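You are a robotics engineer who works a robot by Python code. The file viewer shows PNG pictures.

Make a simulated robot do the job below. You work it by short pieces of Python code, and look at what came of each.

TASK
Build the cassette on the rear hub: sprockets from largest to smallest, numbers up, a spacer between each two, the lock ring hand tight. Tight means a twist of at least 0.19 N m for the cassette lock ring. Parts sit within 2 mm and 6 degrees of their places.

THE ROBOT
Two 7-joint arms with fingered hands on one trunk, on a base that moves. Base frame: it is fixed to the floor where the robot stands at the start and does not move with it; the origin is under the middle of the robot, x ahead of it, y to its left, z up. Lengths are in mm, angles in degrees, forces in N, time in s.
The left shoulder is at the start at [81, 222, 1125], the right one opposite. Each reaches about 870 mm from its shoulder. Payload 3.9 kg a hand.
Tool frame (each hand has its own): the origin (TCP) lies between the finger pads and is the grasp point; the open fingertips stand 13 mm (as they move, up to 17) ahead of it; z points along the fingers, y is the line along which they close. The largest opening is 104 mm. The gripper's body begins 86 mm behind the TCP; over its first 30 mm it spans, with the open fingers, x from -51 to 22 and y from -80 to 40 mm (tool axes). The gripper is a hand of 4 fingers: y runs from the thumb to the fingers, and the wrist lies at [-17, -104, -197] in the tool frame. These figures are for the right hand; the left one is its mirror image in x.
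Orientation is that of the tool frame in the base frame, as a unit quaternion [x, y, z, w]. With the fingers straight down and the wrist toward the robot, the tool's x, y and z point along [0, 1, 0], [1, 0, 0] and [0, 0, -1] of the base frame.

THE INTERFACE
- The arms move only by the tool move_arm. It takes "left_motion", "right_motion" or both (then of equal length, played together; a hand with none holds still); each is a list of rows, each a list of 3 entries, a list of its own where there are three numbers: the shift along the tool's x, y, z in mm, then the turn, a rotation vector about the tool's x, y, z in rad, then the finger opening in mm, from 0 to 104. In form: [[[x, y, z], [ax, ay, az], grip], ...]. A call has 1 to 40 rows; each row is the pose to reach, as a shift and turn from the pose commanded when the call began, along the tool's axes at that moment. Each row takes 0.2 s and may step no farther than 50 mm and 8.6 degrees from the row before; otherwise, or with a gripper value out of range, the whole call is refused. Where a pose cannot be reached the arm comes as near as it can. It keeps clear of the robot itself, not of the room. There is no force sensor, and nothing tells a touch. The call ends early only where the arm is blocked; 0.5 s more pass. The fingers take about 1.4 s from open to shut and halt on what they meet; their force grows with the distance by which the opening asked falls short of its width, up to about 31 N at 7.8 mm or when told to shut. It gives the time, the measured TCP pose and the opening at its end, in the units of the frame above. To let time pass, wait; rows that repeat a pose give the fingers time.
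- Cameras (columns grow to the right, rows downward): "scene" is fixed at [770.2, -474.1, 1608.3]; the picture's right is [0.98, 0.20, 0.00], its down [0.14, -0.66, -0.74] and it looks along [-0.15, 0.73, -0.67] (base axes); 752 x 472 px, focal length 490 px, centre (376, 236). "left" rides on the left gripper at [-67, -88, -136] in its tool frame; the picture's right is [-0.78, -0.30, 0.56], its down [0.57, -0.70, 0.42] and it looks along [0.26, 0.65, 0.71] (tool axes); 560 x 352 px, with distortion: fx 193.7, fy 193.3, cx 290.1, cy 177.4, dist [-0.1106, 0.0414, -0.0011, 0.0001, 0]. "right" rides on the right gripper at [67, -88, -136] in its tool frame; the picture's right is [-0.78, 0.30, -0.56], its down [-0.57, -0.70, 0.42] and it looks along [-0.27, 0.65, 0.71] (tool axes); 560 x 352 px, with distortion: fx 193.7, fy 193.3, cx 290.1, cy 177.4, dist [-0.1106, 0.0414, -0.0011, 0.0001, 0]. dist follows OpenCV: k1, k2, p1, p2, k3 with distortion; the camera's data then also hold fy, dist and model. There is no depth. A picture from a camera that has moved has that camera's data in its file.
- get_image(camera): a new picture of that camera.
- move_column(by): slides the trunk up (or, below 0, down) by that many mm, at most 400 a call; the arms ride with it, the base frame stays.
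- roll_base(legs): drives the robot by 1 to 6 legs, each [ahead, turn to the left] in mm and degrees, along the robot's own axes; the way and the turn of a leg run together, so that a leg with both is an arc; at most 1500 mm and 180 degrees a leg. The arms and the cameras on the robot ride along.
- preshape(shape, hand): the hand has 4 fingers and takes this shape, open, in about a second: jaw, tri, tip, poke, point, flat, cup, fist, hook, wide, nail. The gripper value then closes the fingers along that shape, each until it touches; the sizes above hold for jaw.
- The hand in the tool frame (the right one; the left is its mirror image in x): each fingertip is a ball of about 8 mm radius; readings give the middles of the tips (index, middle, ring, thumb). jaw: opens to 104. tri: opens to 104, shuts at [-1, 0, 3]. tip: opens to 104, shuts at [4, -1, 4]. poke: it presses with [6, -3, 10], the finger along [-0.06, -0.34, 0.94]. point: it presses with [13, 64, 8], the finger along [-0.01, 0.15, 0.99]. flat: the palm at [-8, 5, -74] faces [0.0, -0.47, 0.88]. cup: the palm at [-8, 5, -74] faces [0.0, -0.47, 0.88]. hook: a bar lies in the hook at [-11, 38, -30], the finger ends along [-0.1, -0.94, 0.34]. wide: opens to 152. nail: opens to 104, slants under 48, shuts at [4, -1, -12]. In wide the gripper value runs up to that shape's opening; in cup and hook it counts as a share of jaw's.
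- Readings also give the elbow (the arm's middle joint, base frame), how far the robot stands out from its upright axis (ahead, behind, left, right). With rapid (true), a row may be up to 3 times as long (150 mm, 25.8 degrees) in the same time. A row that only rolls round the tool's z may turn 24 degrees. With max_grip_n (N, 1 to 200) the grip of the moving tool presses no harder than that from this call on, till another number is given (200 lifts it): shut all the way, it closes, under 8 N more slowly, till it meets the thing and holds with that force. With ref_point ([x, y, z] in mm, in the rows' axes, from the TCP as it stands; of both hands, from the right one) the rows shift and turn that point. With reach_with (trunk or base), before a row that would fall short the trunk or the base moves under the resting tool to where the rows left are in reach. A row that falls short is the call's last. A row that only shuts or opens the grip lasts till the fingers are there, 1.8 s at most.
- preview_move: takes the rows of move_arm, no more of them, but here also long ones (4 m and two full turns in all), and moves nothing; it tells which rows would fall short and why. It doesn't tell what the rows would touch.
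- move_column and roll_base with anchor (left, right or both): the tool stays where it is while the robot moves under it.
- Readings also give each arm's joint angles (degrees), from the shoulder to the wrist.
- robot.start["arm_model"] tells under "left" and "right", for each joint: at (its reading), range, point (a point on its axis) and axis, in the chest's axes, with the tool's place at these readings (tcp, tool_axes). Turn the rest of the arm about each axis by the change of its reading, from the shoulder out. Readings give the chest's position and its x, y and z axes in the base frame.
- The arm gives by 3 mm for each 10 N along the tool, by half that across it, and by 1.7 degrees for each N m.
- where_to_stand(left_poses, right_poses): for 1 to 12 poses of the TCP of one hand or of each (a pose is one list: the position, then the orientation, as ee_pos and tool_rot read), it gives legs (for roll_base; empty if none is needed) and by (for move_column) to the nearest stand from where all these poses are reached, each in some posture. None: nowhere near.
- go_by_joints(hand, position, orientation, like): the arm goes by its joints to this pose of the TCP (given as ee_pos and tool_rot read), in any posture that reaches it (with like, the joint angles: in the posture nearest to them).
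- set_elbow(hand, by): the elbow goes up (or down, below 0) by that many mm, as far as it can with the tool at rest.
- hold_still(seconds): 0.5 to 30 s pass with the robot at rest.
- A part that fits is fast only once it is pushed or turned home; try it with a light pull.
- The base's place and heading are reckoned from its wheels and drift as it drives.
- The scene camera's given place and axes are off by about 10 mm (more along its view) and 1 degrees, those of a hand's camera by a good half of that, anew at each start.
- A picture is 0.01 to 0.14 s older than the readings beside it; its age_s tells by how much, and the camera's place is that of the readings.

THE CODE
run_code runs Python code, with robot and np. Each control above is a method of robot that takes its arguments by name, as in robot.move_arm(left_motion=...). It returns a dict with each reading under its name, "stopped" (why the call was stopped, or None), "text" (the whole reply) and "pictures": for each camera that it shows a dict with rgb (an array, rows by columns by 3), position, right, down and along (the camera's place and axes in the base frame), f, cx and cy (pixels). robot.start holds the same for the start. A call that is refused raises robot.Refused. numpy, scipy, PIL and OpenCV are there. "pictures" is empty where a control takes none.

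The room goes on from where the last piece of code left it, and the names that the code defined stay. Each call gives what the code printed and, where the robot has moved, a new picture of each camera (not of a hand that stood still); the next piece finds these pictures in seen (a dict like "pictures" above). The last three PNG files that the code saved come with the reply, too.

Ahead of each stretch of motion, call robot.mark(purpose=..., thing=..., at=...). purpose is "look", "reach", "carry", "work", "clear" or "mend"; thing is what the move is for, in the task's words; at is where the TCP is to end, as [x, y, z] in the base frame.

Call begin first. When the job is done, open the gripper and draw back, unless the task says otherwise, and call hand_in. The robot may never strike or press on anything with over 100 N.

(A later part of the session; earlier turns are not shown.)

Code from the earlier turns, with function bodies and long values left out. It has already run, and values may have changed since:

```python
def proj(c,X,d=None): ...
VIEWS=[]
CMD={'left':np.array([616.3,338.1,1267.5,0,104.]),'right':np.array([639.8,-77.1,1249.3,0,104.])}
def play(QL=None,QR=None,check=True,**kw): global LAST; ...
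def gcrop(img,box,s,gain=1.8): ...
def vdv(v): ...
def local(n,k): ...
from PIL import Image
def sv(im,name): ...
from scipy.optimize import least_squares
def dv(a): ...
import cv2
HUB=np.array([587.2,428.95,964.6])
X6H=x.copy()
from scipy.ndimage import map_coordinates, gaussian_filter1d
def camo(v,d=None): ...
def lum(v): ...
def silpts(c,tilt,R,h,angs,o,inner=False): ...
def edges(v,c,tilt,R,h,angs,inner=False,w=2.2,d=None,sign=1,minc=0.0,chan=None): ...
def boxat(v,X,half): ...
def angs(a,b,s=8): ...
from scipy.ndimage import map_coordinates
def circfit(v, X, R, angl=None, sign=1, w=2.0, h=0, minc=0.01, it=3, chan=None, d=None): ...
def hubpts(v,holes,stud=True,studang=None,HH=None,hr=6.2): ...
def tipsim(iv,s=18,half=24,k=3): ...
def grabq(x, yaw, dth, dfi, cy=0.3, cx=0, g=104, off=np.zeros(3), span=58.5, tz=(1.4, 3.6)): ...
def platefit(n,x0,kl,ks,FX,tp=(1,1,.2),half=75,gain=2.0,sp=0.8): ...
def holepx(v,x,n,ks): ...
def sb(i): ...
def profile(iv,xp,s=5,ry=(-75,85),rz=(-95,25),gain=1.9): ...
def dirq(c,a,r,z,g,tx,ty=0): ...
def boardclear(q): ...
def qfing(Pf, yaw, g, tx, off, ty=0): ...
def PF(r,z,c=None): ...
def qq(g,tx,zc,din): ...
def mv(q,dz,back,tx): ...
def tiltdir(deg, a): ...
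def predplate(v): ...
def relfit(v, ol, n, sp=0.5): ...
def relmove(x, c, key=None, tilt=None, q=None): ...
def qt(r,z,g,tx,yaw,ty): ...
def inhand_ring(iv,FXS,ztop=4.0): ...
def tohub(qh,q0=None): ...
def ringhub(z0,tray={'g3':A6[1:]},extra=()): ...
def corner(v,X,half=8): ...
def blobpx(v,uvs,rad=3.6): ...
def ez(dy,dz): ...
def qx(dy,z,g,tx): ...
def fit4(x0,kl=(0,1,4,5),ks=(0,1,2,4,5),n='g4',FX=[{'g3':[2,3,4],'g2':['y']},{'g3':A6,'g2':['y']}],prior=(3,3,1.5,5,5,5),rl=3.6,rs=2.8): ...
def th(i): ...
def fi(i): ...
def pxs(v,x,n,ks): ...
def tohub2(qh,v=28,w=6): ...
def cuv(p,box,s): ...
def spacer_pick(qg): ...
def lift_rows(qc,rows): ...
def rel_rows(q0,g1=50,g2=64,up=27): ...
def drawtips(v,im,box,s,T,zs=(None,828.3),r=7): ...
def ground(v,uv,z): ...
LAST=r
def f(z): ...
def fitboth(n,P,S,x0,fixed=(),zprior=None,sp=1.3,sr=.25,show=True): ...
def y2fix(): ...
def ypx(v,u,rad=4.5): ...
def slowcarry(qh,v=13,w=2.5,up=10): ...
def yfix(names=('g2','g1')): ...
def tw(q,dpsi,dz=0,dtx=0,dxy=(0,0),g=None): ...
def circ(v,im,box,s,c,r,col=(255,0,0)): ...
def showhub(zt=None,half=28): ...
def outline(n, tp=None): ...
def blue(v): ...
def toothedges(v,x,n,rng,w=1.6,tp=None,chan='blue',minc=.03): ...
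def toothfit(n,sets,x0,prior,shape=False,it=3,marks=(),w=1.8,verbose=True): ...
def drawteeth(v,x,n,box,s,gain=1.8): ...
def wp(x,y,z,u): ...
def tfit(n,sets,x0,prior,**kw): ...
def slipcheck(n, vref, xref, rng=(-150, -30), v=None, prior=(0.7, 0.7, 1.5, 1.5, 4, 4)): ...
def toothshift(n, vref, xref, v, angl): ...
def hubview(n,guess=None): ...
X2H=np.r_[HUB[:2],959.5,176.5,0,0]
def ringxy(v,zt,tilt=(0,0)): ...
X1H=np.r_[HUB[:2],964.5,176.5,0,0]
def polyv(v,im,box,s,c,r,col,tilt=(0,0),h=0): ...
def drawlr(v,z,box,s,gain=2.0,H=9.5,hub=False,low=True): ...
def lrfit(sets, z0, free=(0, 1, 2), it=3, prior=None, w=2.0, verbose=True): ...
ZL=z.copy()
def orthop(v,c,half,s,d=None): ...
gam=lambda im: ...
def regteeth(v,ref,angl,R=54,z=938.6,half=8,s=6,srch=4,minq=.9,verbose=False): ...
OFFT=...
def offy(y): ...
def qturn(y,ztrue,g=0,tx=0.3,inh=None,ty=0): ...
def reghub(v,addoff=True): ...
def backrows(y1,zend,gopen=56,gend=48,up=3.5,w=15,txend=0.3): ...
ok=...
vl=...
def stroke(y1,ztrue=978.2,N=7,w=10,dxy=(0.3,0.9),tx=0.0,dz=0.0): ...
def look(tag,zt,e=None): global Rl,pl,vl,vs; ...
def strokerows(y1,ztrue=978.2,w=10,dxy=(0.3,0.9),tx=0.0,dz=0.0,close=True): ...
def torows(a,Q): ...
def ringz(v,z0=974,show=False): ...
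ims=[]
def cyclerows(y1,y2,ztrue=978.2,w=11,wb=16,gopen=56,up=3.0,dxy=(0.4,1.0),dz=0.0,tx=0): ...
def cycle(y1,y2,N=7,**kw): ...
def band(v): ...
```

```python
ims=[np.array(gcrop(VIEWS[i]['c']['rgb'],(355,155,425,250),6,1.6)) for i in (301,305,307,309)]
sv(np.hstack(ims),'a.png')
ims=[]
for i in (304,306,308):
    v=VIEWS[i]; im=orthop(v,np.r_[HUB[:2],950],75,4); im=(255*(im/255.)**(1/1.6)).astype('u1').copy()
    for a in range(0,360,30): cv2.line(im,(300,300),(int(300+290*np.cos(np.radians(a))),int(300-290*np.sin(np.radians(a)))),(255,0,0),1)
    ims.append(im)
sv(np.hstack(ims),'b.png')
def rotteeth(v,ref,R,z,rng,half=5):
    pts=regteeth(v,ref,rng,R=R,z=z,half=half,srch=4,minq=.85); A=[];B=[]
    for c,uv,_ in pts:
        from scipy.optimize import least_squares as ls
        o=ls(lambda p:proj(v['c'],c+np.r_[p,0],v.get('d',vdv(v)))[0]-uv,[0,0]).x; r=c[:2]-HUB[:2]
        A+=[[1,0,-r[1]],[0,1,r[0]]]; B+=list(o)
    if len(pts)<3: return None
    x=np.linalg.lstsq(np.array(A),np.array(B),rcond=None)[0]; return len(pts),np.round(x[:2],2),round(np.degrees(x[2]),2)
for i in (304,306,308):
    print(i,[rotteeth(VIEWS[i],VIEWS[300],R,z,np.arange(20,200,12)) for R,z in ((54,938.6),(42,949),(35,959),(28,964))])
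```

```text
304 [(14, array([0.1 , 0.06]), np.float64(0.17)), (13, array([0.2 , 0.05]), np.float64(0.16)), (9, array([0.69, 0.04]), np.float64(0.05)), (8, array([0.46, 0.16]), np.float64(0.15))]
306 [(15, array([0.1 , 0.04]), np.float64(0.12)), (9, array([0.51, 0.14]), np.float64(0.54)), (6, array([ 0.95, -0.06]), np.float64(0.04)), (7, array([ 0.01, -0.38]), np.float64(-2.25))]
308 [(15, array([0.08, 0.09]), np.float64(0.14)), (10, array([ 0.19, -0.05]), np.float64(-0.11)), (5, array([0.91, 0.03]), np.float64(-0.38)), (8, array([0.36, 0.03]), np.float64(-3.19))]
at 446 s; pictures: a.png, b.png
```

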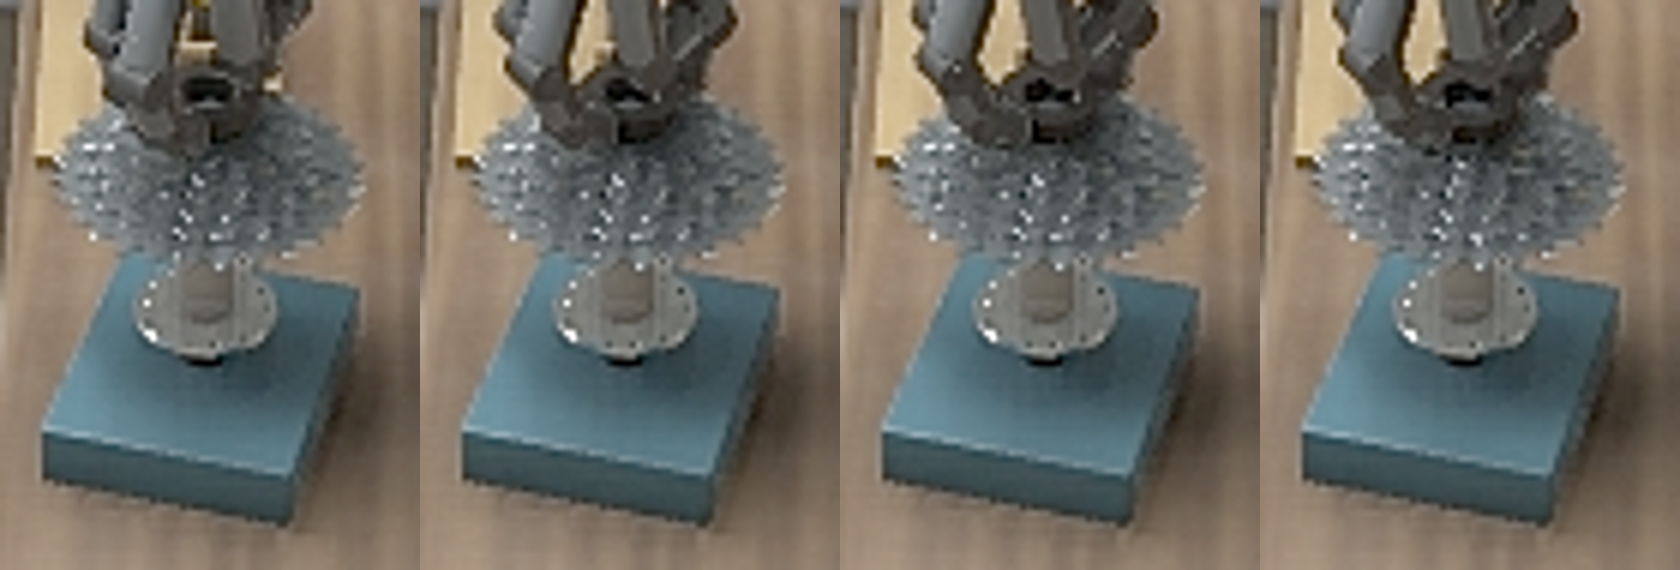

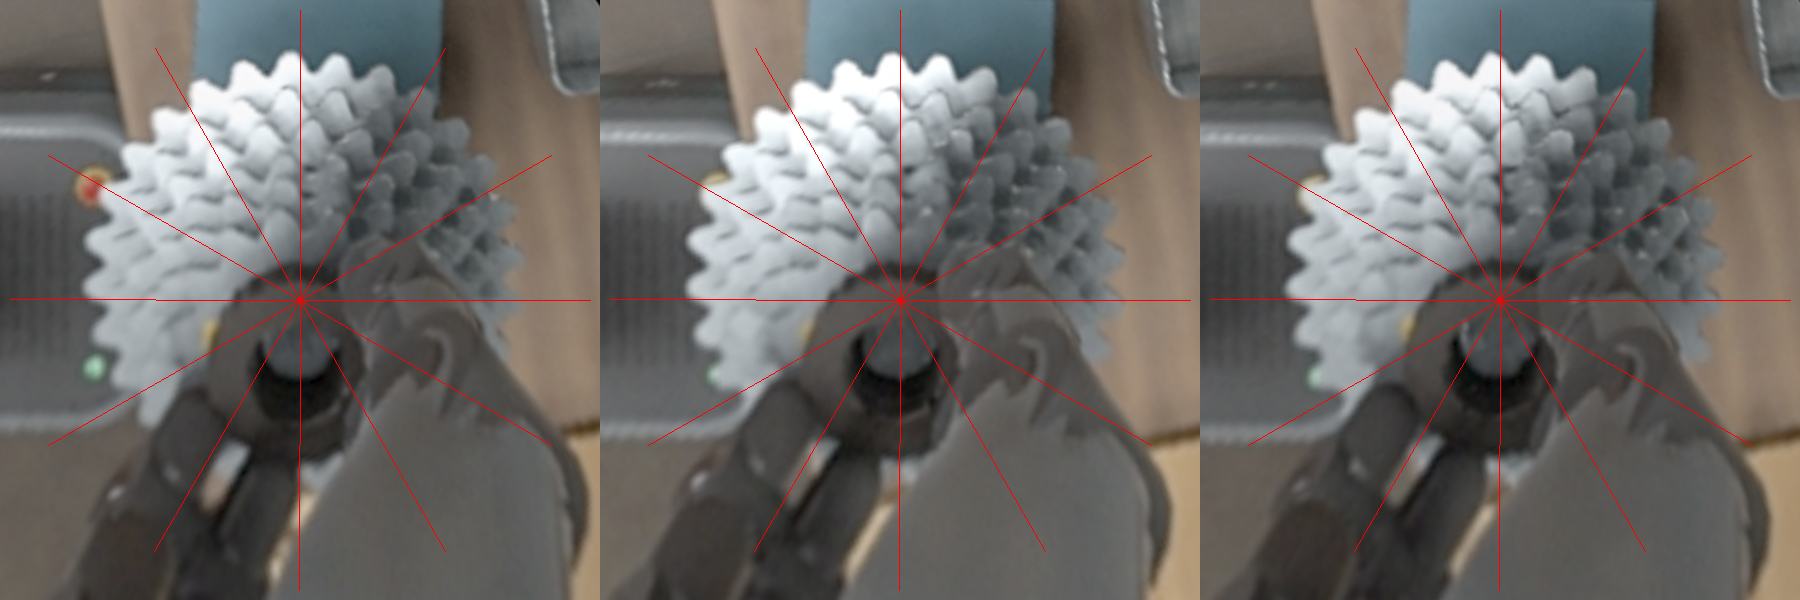

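```python
print(X1H,X2H,X6H,local('g1','y'))
v=VIEWS[286]
print(rotteeth(VIEWS[300],v,28,964,np.arange(60,230,12)),rotteeth(VIEWS[308],v,28,964,np.arange(60,230,12)))
ims=[]
for i in (286,300,308):
    v=VIEWS[i]; im=orthop(v,np.r_[HUB[:2],964.5],36,8); im=(255*(im/255.)**(1/1.4)).astype('u1').copy()
    for a,col in [(176.5,(0,255,0))]+[(176.5+(k+.5)*360/14,(255,0,0)) for k in range(-5,2)]:
        cv2.line(im,(int(288+240*np.cos(np.radians(a))),int(288-240*np.sin(np.radians(a)))),(int(288+(120 if col[1] else 280)*np.cos(np.radians(a))),int(288-(120 if col[1] else 280)*np.sin(np.radians(a)))),col,1,cv2.LINE_AA)
    ims.append(im)
sv(np.hstack(ims),'a.png')
```

```text
[587.2  428.95 964.5  176.5    0.     0.  ] [587.2  428.95 959.5  176.5    0.     0.  ] [ 587.1   429.31  939.52 -181.93   -0.17   -0.14] [19.23  0.    0.  ]
(5, array([0.1 , 0.04]), np.float64(-1.31)) None
at 446 s; pictures: a.png
```

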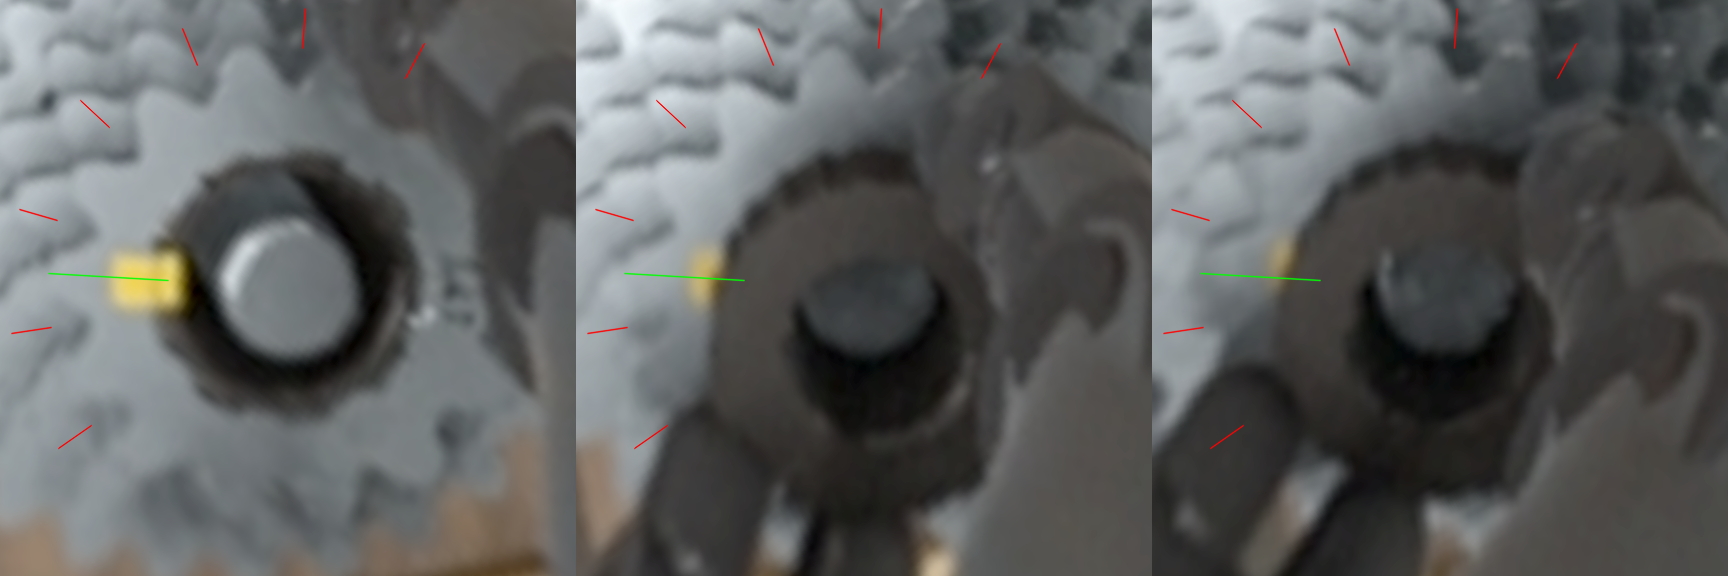

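```python
def cyclerows(y1,y2,ztrue=977.6,w=12,wb=17,gopen=54,up=3.2,dxy=(0.4,1.0),tx=1.6,press=0.0):
    q0=CMD['left'].copy(); y0=q0[3]; zt=ztrue+up
    a=qturn(y0,ztrue+0.3,g=44,tx=q0[5])
    n=int(np.ceil((y1-y0-3-8-12)/wb)); ys=[y0+11]+list(np.linspace(y0+11,y1-12,n+1)[1:])+[y1-4]
    B=[a,qturn(y0+3,ztrue+up*0.8,g=gopen,tx=tx)]+[qturn(y,zt,g=gopen,tx=tx) for y in ys]
    for q,u in zip(B[-3:],(0.3,0.6,1)): q[:2]+=np.array(dxy)*u
    B[-1][4]=50; B[-1][2]-=up*0.4
    e=qturn(y1,ztrue,g=44,tx=tx); e[:2]+=dxy; c=e.copy(); c[4]=0
    n=int(np.ceil((y1-y2-20)/w)); T=[]
    for y in [y1-3]+list(np.linspace(y1-10,y2+10,n+1))+[y2+3,y2]:
        q=qturn(y,ztrue-press,tx=tx); q[:2]+=np.array(dxy)*max(0,1-(y1-y)/40); T.append(q)
    return np.array(B+[e,c]),np.array(T)
OFFT.update({-120:(2.9,2.6,-0.7),-150:(4.0,3.0,-0.9)})
try:
    cycle(81.5,-136,N=6,ztrue=977.7,press=0.4); ok=True
except robot.Refused as e:
    print('refused',e); ok=False
if ok:
    sv(look('s5 end',972.5),'a.png'); ringz(vl,972.5); band(vl)
    print(rotteeth(vl,VIEWS[300],28,964,np.arange(20,200,12)))
```

```text
18 21
Traceback (most recent call last):
  File "code329", line 15, in <module>
    cycle(81.5,-136,N=6,ztrue=977.7,press=0.4); ok=True
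    ~~~~~^^^^^^^^^^^^^^^^^^^^^^^^^^^^^^^^^^^^^
  File "code325", line 17, in cycle
    if len(Q)<=40: play(Q,max_grip_n=N)
                   ~~~~^^^^^^^^^^^^^^^^
  File "code12", line 29, in play
    if 'fall short' in t: raise RuntimeError(t)
                          ^^^^^^^^^^^^^^^^^^^^^
RuntimeError: left hand would fall short: row 13, 14, 15, 16, 17, 18, 19, 20, 21, 22, 23, 24 (row 13: joint 5, 7 at its end (1 is at the shoulder); short by 1.0 mm and 12.0 degrees; another posture of the arm reaches the last pose; with reach_with the robot looks for a place from which the rows are in reach)
left fingertips at the last pose, as now bent (base frame): [[562.0, 418.0, 974.0], [577.0, 405.0, 974.0], [607.0, 408.0, 1043.0], [604.0, 446.0, 976.0]]
at 446 s; pictures: scene
```

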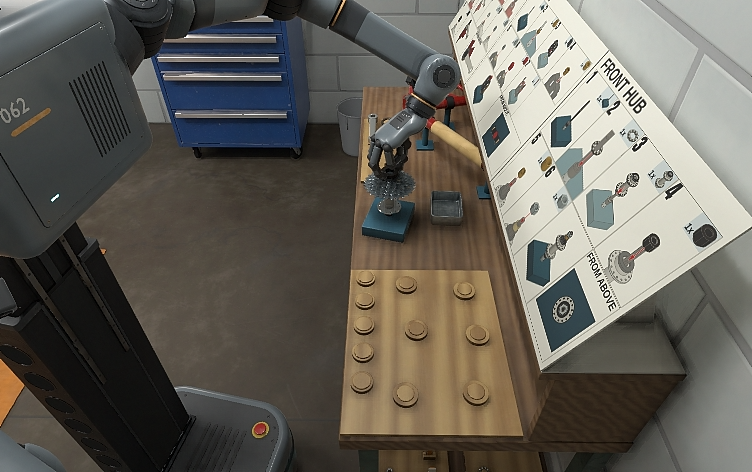

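```python
def pv_(Q):
    t=robot.preview_move(left_motion=torows(CMD['left'],Q))['text'].split('\n')[0]
    return t[:150]
for tx in (1.6,1.0,0.5,0):
    for wb in (17,14):
        B,T=cyclerows(81.5,-136,ztrue=977.7,press=0.4,tx=tx,wb=wb); Q=np.vstack([B,T])[:40]
        print(tx,wb,len(Q),pv_(Q))
```

```text
1.6 17 39 left hand would fall short: row 13, 14, 15, 16, 17, 18, 19, 20, 21, 22, 23, 24 (row 13: joint 5, 7 at its end (1 is at the shoulder); short by 1.0 mm 
1.6 14 40 left hand would fall short: row 14, 15, 16, 17, 18, 19, 20, 21, 22, 23, 24, 25, 26 (row 14: joint 5, 7 at its end (1 is at the shoulder); short by 1.0
1.0 17 39 left hand would fall short: row 13, 14, 15, 16, 17, 18, 19, 20, 21, 22, 23, 24 (row 13: joint 5, 7 at its end (1 is at the shoulder); short by 1.0 mm 
1.0 14 40 every row is in reach
0.5 17 39 left hand would fall short: row 13, 14, 15, 16, 17, 18, 19, 20, 21, 22, 23, 24 (row 13: joint 5, 7 at its end (1 is at the shoulder); short by 2.0 mm 
0.5 14 40 every row is in reach
0 17 39 every row is in reach
0 14 40 every row is in reach
at 446 s; pictures: scene
```

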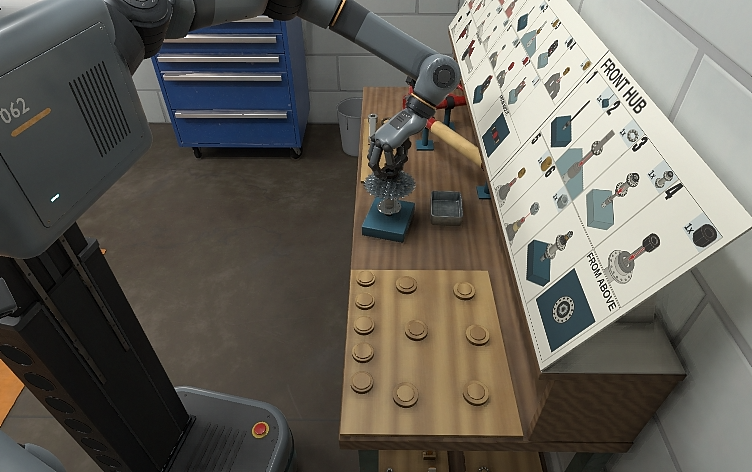

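```python
kw=dict(ztrue=978.2,press=0.5,tx=0,wb=15)
B,T=cyclerows(81.5,-136,**kw); print(len(B),len(T),pv_(np.vstack([B,T])[:40]))
cycle(81.5,-136,N=6,**kw)
sv(look('s5 end',972.5),'a.png'); ringz(vl,972.5); band(vl)
print(rotteeth(vl,VIEWS[300],28,964,np.arange(20,200,12)))
```

```text
19 21 every row is in reach
19 21
t 456.5 stopped None cmd [ 583.94  427.05  978.51 -136.      0.      0.      0.  ] d [-0.14  0.75  0.99] yaw -136.16 tilt [-0.04 -0.11] grip 32.0
[55.4, 78.3, -87.4, 63.8, -51.7, 89.8, 30.3] [364.9, 476.2, 1327.5]
views 310 311 cam-cmd [0.04 0.4  1.96] rot err [-0.02 -0.06  0.06] tips [[-8.9, 23.1, 3.9], [10.8, 21.8, 3.8], [30.2, -4.0, -64.1], [-0.1, -27.2, 3.3]]
view err [ 0.25 -0.2   0.19 -0.1  -0.08 -0.19] res [ 0.4 -0.4  0.  -0.2 -0.   0.3  0.5 -0.6  0.7 -0.4 -2.1  0.5 -0.   0.1 -0.3  0.4 -0.1  0.4]
n 9 true-cmd [ 3.47  3.07 -0.42] true [587.42 430.12 978.08]
s5 end yaw -136 stud off [0.78 0.71] 18 z far/near/outer [np.float64(972.19), np.float64(973.21), np.float64(972.51)]
s5 end stud 7.25 bore 16.05 outer -19.85 -> top 972.68, flange bottom 966.46
(7, array([1.72, 0.61]), np.float64(-0.06))
at 457 s; pictures: scene, a.png
```

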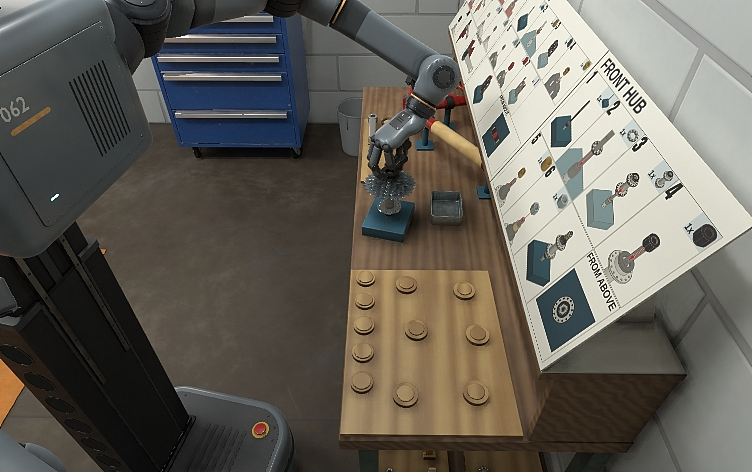

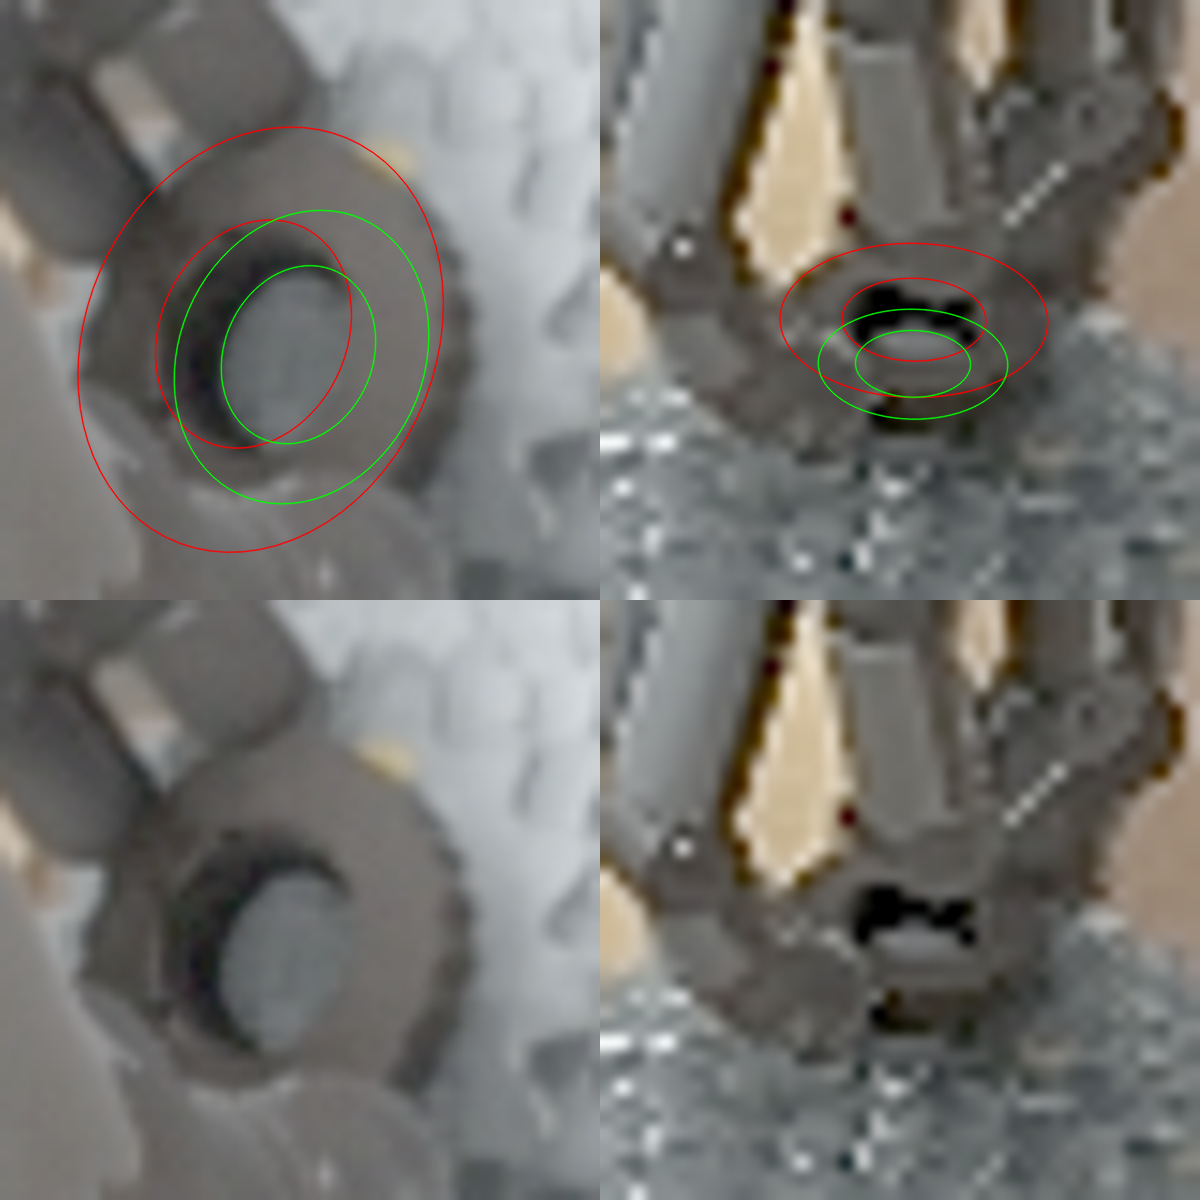

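```python
def safecycle(y1,y2,N,**kw):
    for wb in (15,16,17,14,13,12):
        for tx in (0,-0.3):
            k=dict(kw,wb=wb,tx=tx); B,T=cyclerows(y1,y2,**k); Q=np.vstack([B,T])
            if 'fall short' not in pv_(Q[:40]):
                print('wb',wb,'tx',tx); cycle(y1,y2,N=N,**k); return True
    print('no variant'); return False
def report(tag,zt):
    sv(look(tag,zt),'a.png'); ringz(vl,zt); band(vl)
if safecycle(81.5,-136,6,ztrue=978.1,press=0.6): report('s6 end',972.0)
```

```text
wb 15 tx 0
19 21
t 467.1 stopped None cmd [ 583.94  427.05  978.31 -136.      0.      0.      0.  ] d [-0.84 -0.65  0.79] yaw -136.16 tilt [ 0.21 -0.09] grip 32.1
[51.9, 78.4, -81.4, 64.0, -54.4, 91.3, 31.3] [358.6, 480.4, 1320.3]
views 312 313 cam-cmd [-0.67  0.25  1.44] rot err [0.01 0.14 0.17] tips [[-8.7, 22.2, 4.4], [10.6, 22.1, 3.7], [29.9, -4.8, -63.2], [-0.1, -27.0, 1.7]]
view err [-0.05 -0.45  0.18 -0.07 -0.11 -0.2 ] res [ 0.7 -0.1  0.  -0.3 -0.   0.1  0.3 -0.6  0.4 -0.2 -1.6  0.7  0.2  0.1 -0.5  0.1 -0.2  0.3]
n 9 true-cmd [ 3.02  2.44 -0.22] true [586.96 429.49 978.09]
s6 end yaw -136 stud off [0.38 1.06] 18 z far/near/outer [np.float64(971.81), np.float64(973.28), np.float64(972.76)]
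s6 end stud 7.20 bore 15.80 outer -19.55 -> top 972.41, flange bottom 967.02
at 467 s; pictures: scene, a.png
```

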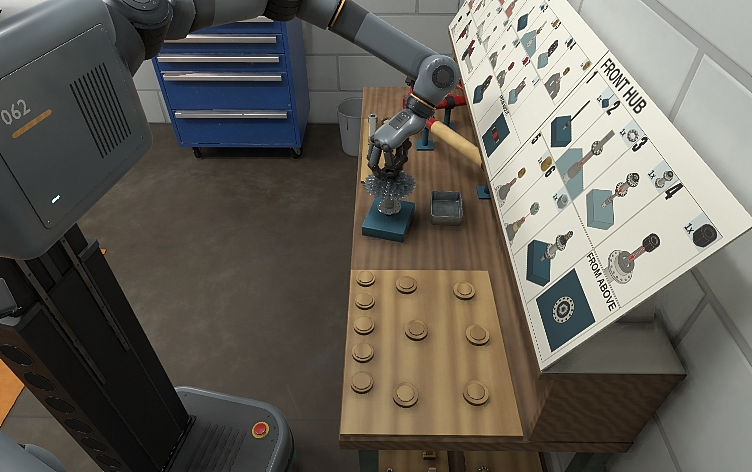

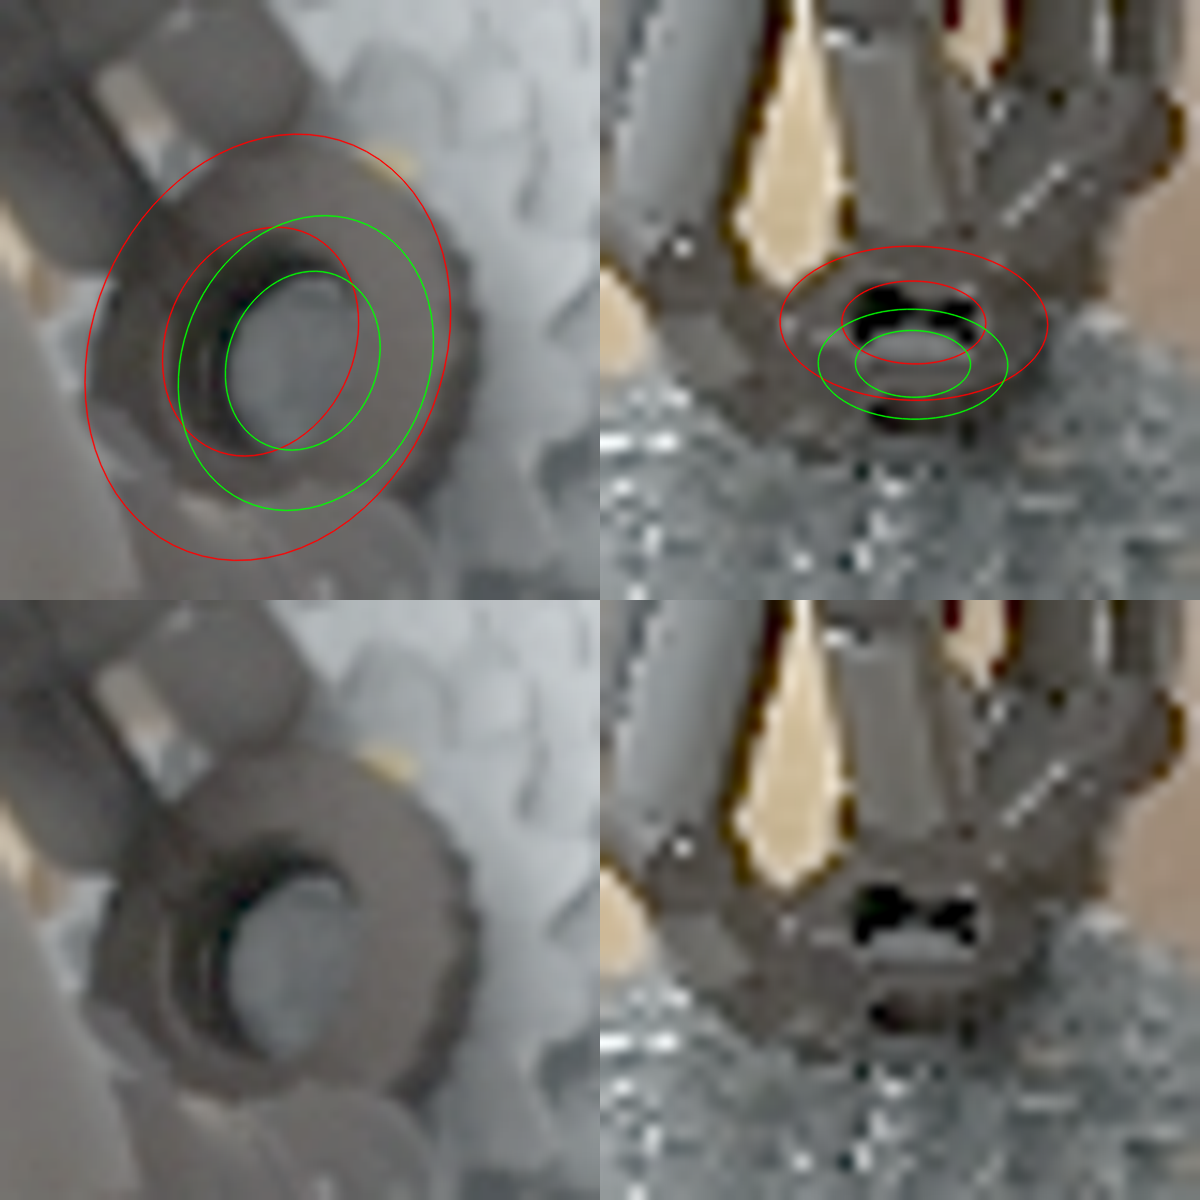

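```python
if safecycle(81.5,-136,7,ztrue=978.1,press=0.8): report('s7 end',971.5)
ims=[np.array(gcrop(VIEWS[i]['c']['rgb'],(377,162,401,186),14,2.0)) for i in (307,309,311,313,315)]
ims2=[]
for i in (306,308,310,312,314):
    v=VIEWS[i]; im=orthop(v,HUB,28,6); ims2.append((255*(im/255.)**(1/2.0)).astype('u1'))
sv(np.vstack([np.hstack(ims),np.hstack(ims2)]),'b.png')
```

```text
wb 15 tx 0
19 21
t 477.9 stopped None cmd [ 583.94  427.05  978.11 -136.      0.      0.      0.  ] d [ 0.56 -0.35  1.59] yaw -136.05 tilt [ 0.11 -0.04] grip 31.6
[54.2, 78.6, -84.8, 64.1, -52.8, 90.6, 31.0] [358.3, 477.0, 1323.5]
views 314 315 cam-cmd [ 0.97 -0.18  2.05] rot err [0.   0.14 0.08] tips [[-8.7, 22.2, 4.4], [10.6, 22.1, 3.7], [30.4, -6.3, -60.9], [-1.1, -26.0, 1.2]]
view err [-0.06 -0.8  -0.1  -0.07 -0.14 -0.29] res [ 0.7 -0.1  0.  -0.5  0.2  0.   0.4 -0.4  0.6 -0.2 -1.9  0.6 -0.1 -0.  -0.5  0.2 -0.4  0.4]
n 9 true-cmd [3.39 2.53 0.44] true [587.34 429.58 978.54]
s7 end yaw -136 stud off [0.73 0.95] 18 z far/near/outer [np.float64(970.77), np.float64(972.18), np.float64(971.63)]
s7 end stud 7.05 bore 14.85 outer -20.45 -> top 971.52, flange bottom 965.79
at 478 s; pictures: scene, a.png, b.png
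```

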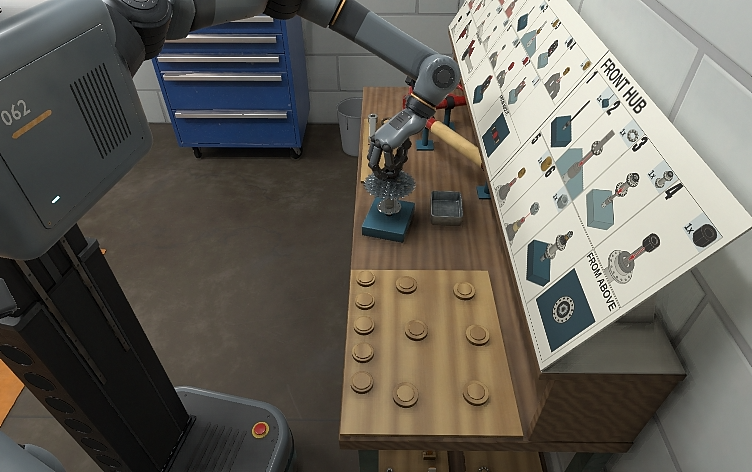

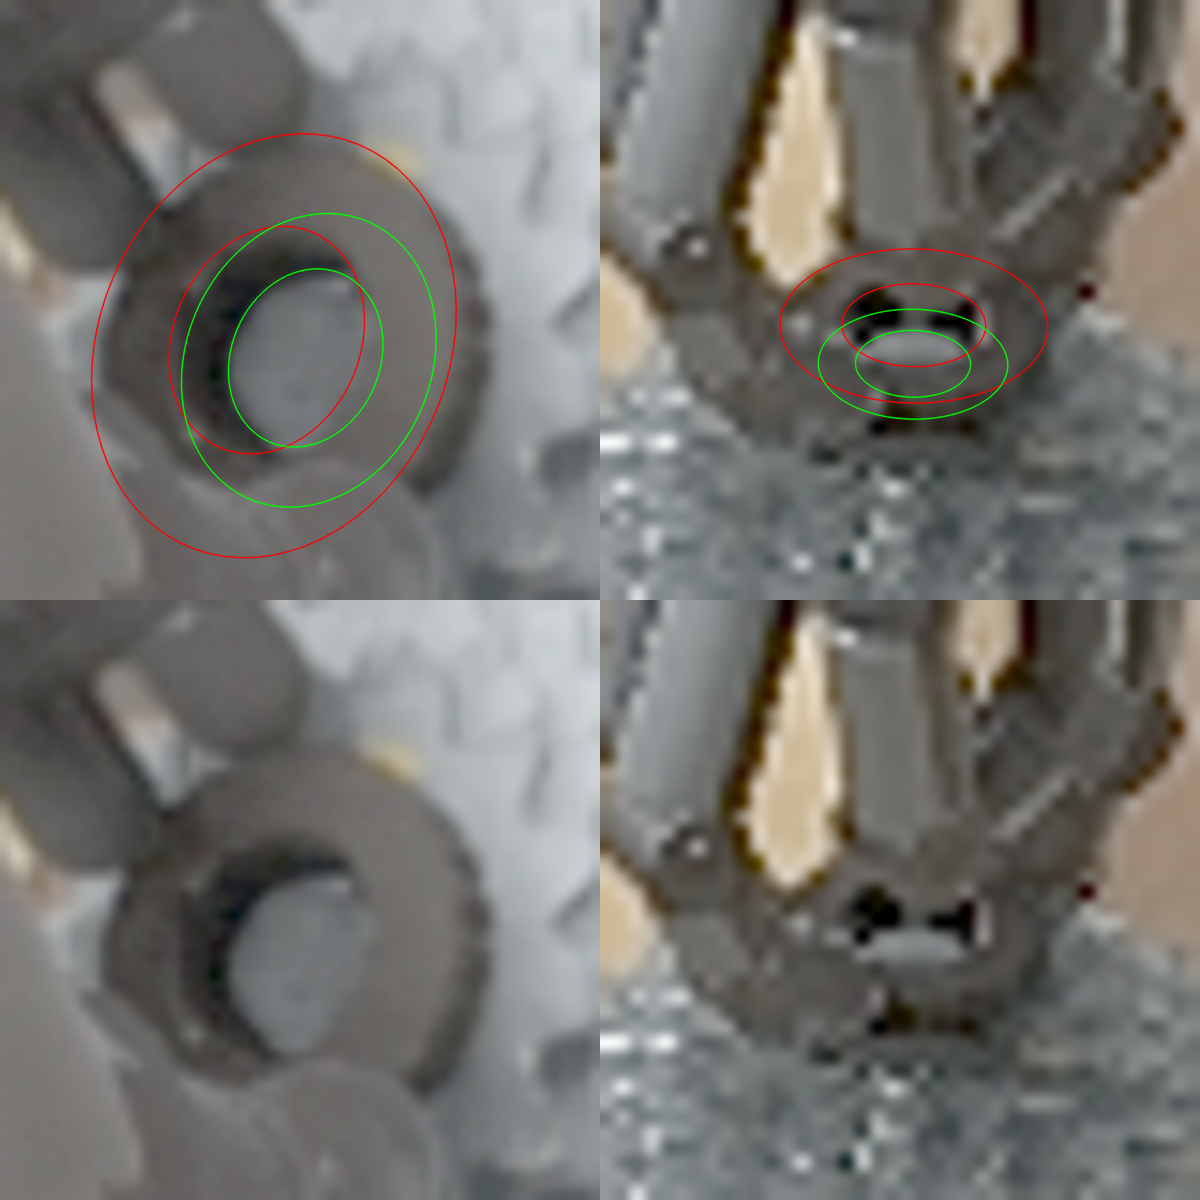

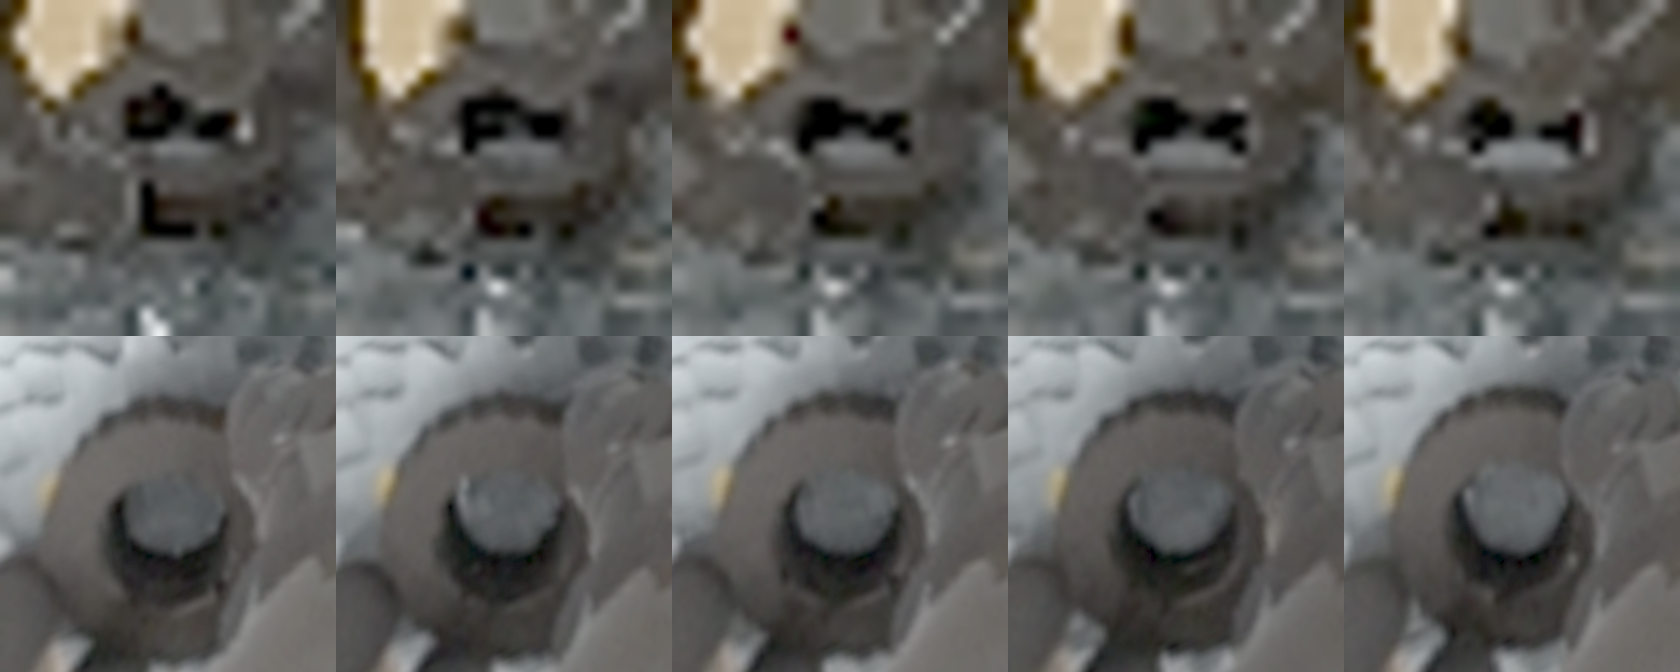

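```python
if safecycle(81.5,-136,7,ztrue=978.0,press=1.0): report('s8 end',971.0)
def strip(idx):
    ims=[np.array(gcrop(VIEWS[i+1]['c']['rgb'],(377,162,401,186),18,2.0)) for i in idx]; ims2=[]
    for i in idx:
        v=VIEWS[i]; im=orthop(v,HUB,27,8); ims2.append((255*(im/255.)**(1/2.0)).astype('u1'))
    sv(np.vstack([np.hstack(ims),np.hstack(ims2)]),'b.png')
strip((310,312,314,316))
```

```text
wb 15 tx 0
19 21
t 487.8 stopped None cmd [ 583.94  427.05  977.81 -136.      0.      0.      0.  ] d [ 0.06 -0.25  4.79] yaw -135.90 tilt [0.26 0.02] grip 26.9
[53.2, 78.5, -83.0, 63.9, -53.6, 90.9, 31.4] [357.5, 479.0, 1324.9]
views 316 317 cam-cmd [ 0.67 -0.11  5.15] rot err [ 0.21  0.23 -0.28] tips [[-8.5, 18.7, 3.1], [11.1, 19.9, 3.3], [30.3, -3.7, -64.2], [-1.3, -19.1, 2.6]]
view err [-0.76 -0.53 -1.39 -0.02 -0.15 -0.16] res [ 0.6  0.3  0.1 -0.2  0.2  0.2  0.4 -0.3  0.2 -0.3 -1.2  0.4 -0.2 -0.2 -0.6 -0.  -0.1  0. ]
n 9 true-cmd [3.96 2.76 3.01] true [587.9  429.81 980.81]
s8 end yaw -136 stud off [0.43 1.31] 16 z far/near/outer [np.float64(970.7), np.float64(971.97), np.float64(971.62)]
s8 end stud 6.75 bore 14.35 outer -20.80 -> top 971.43, flange bottom 965.73
at 488 s; pictures: scene, left, a.png, b.png
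```

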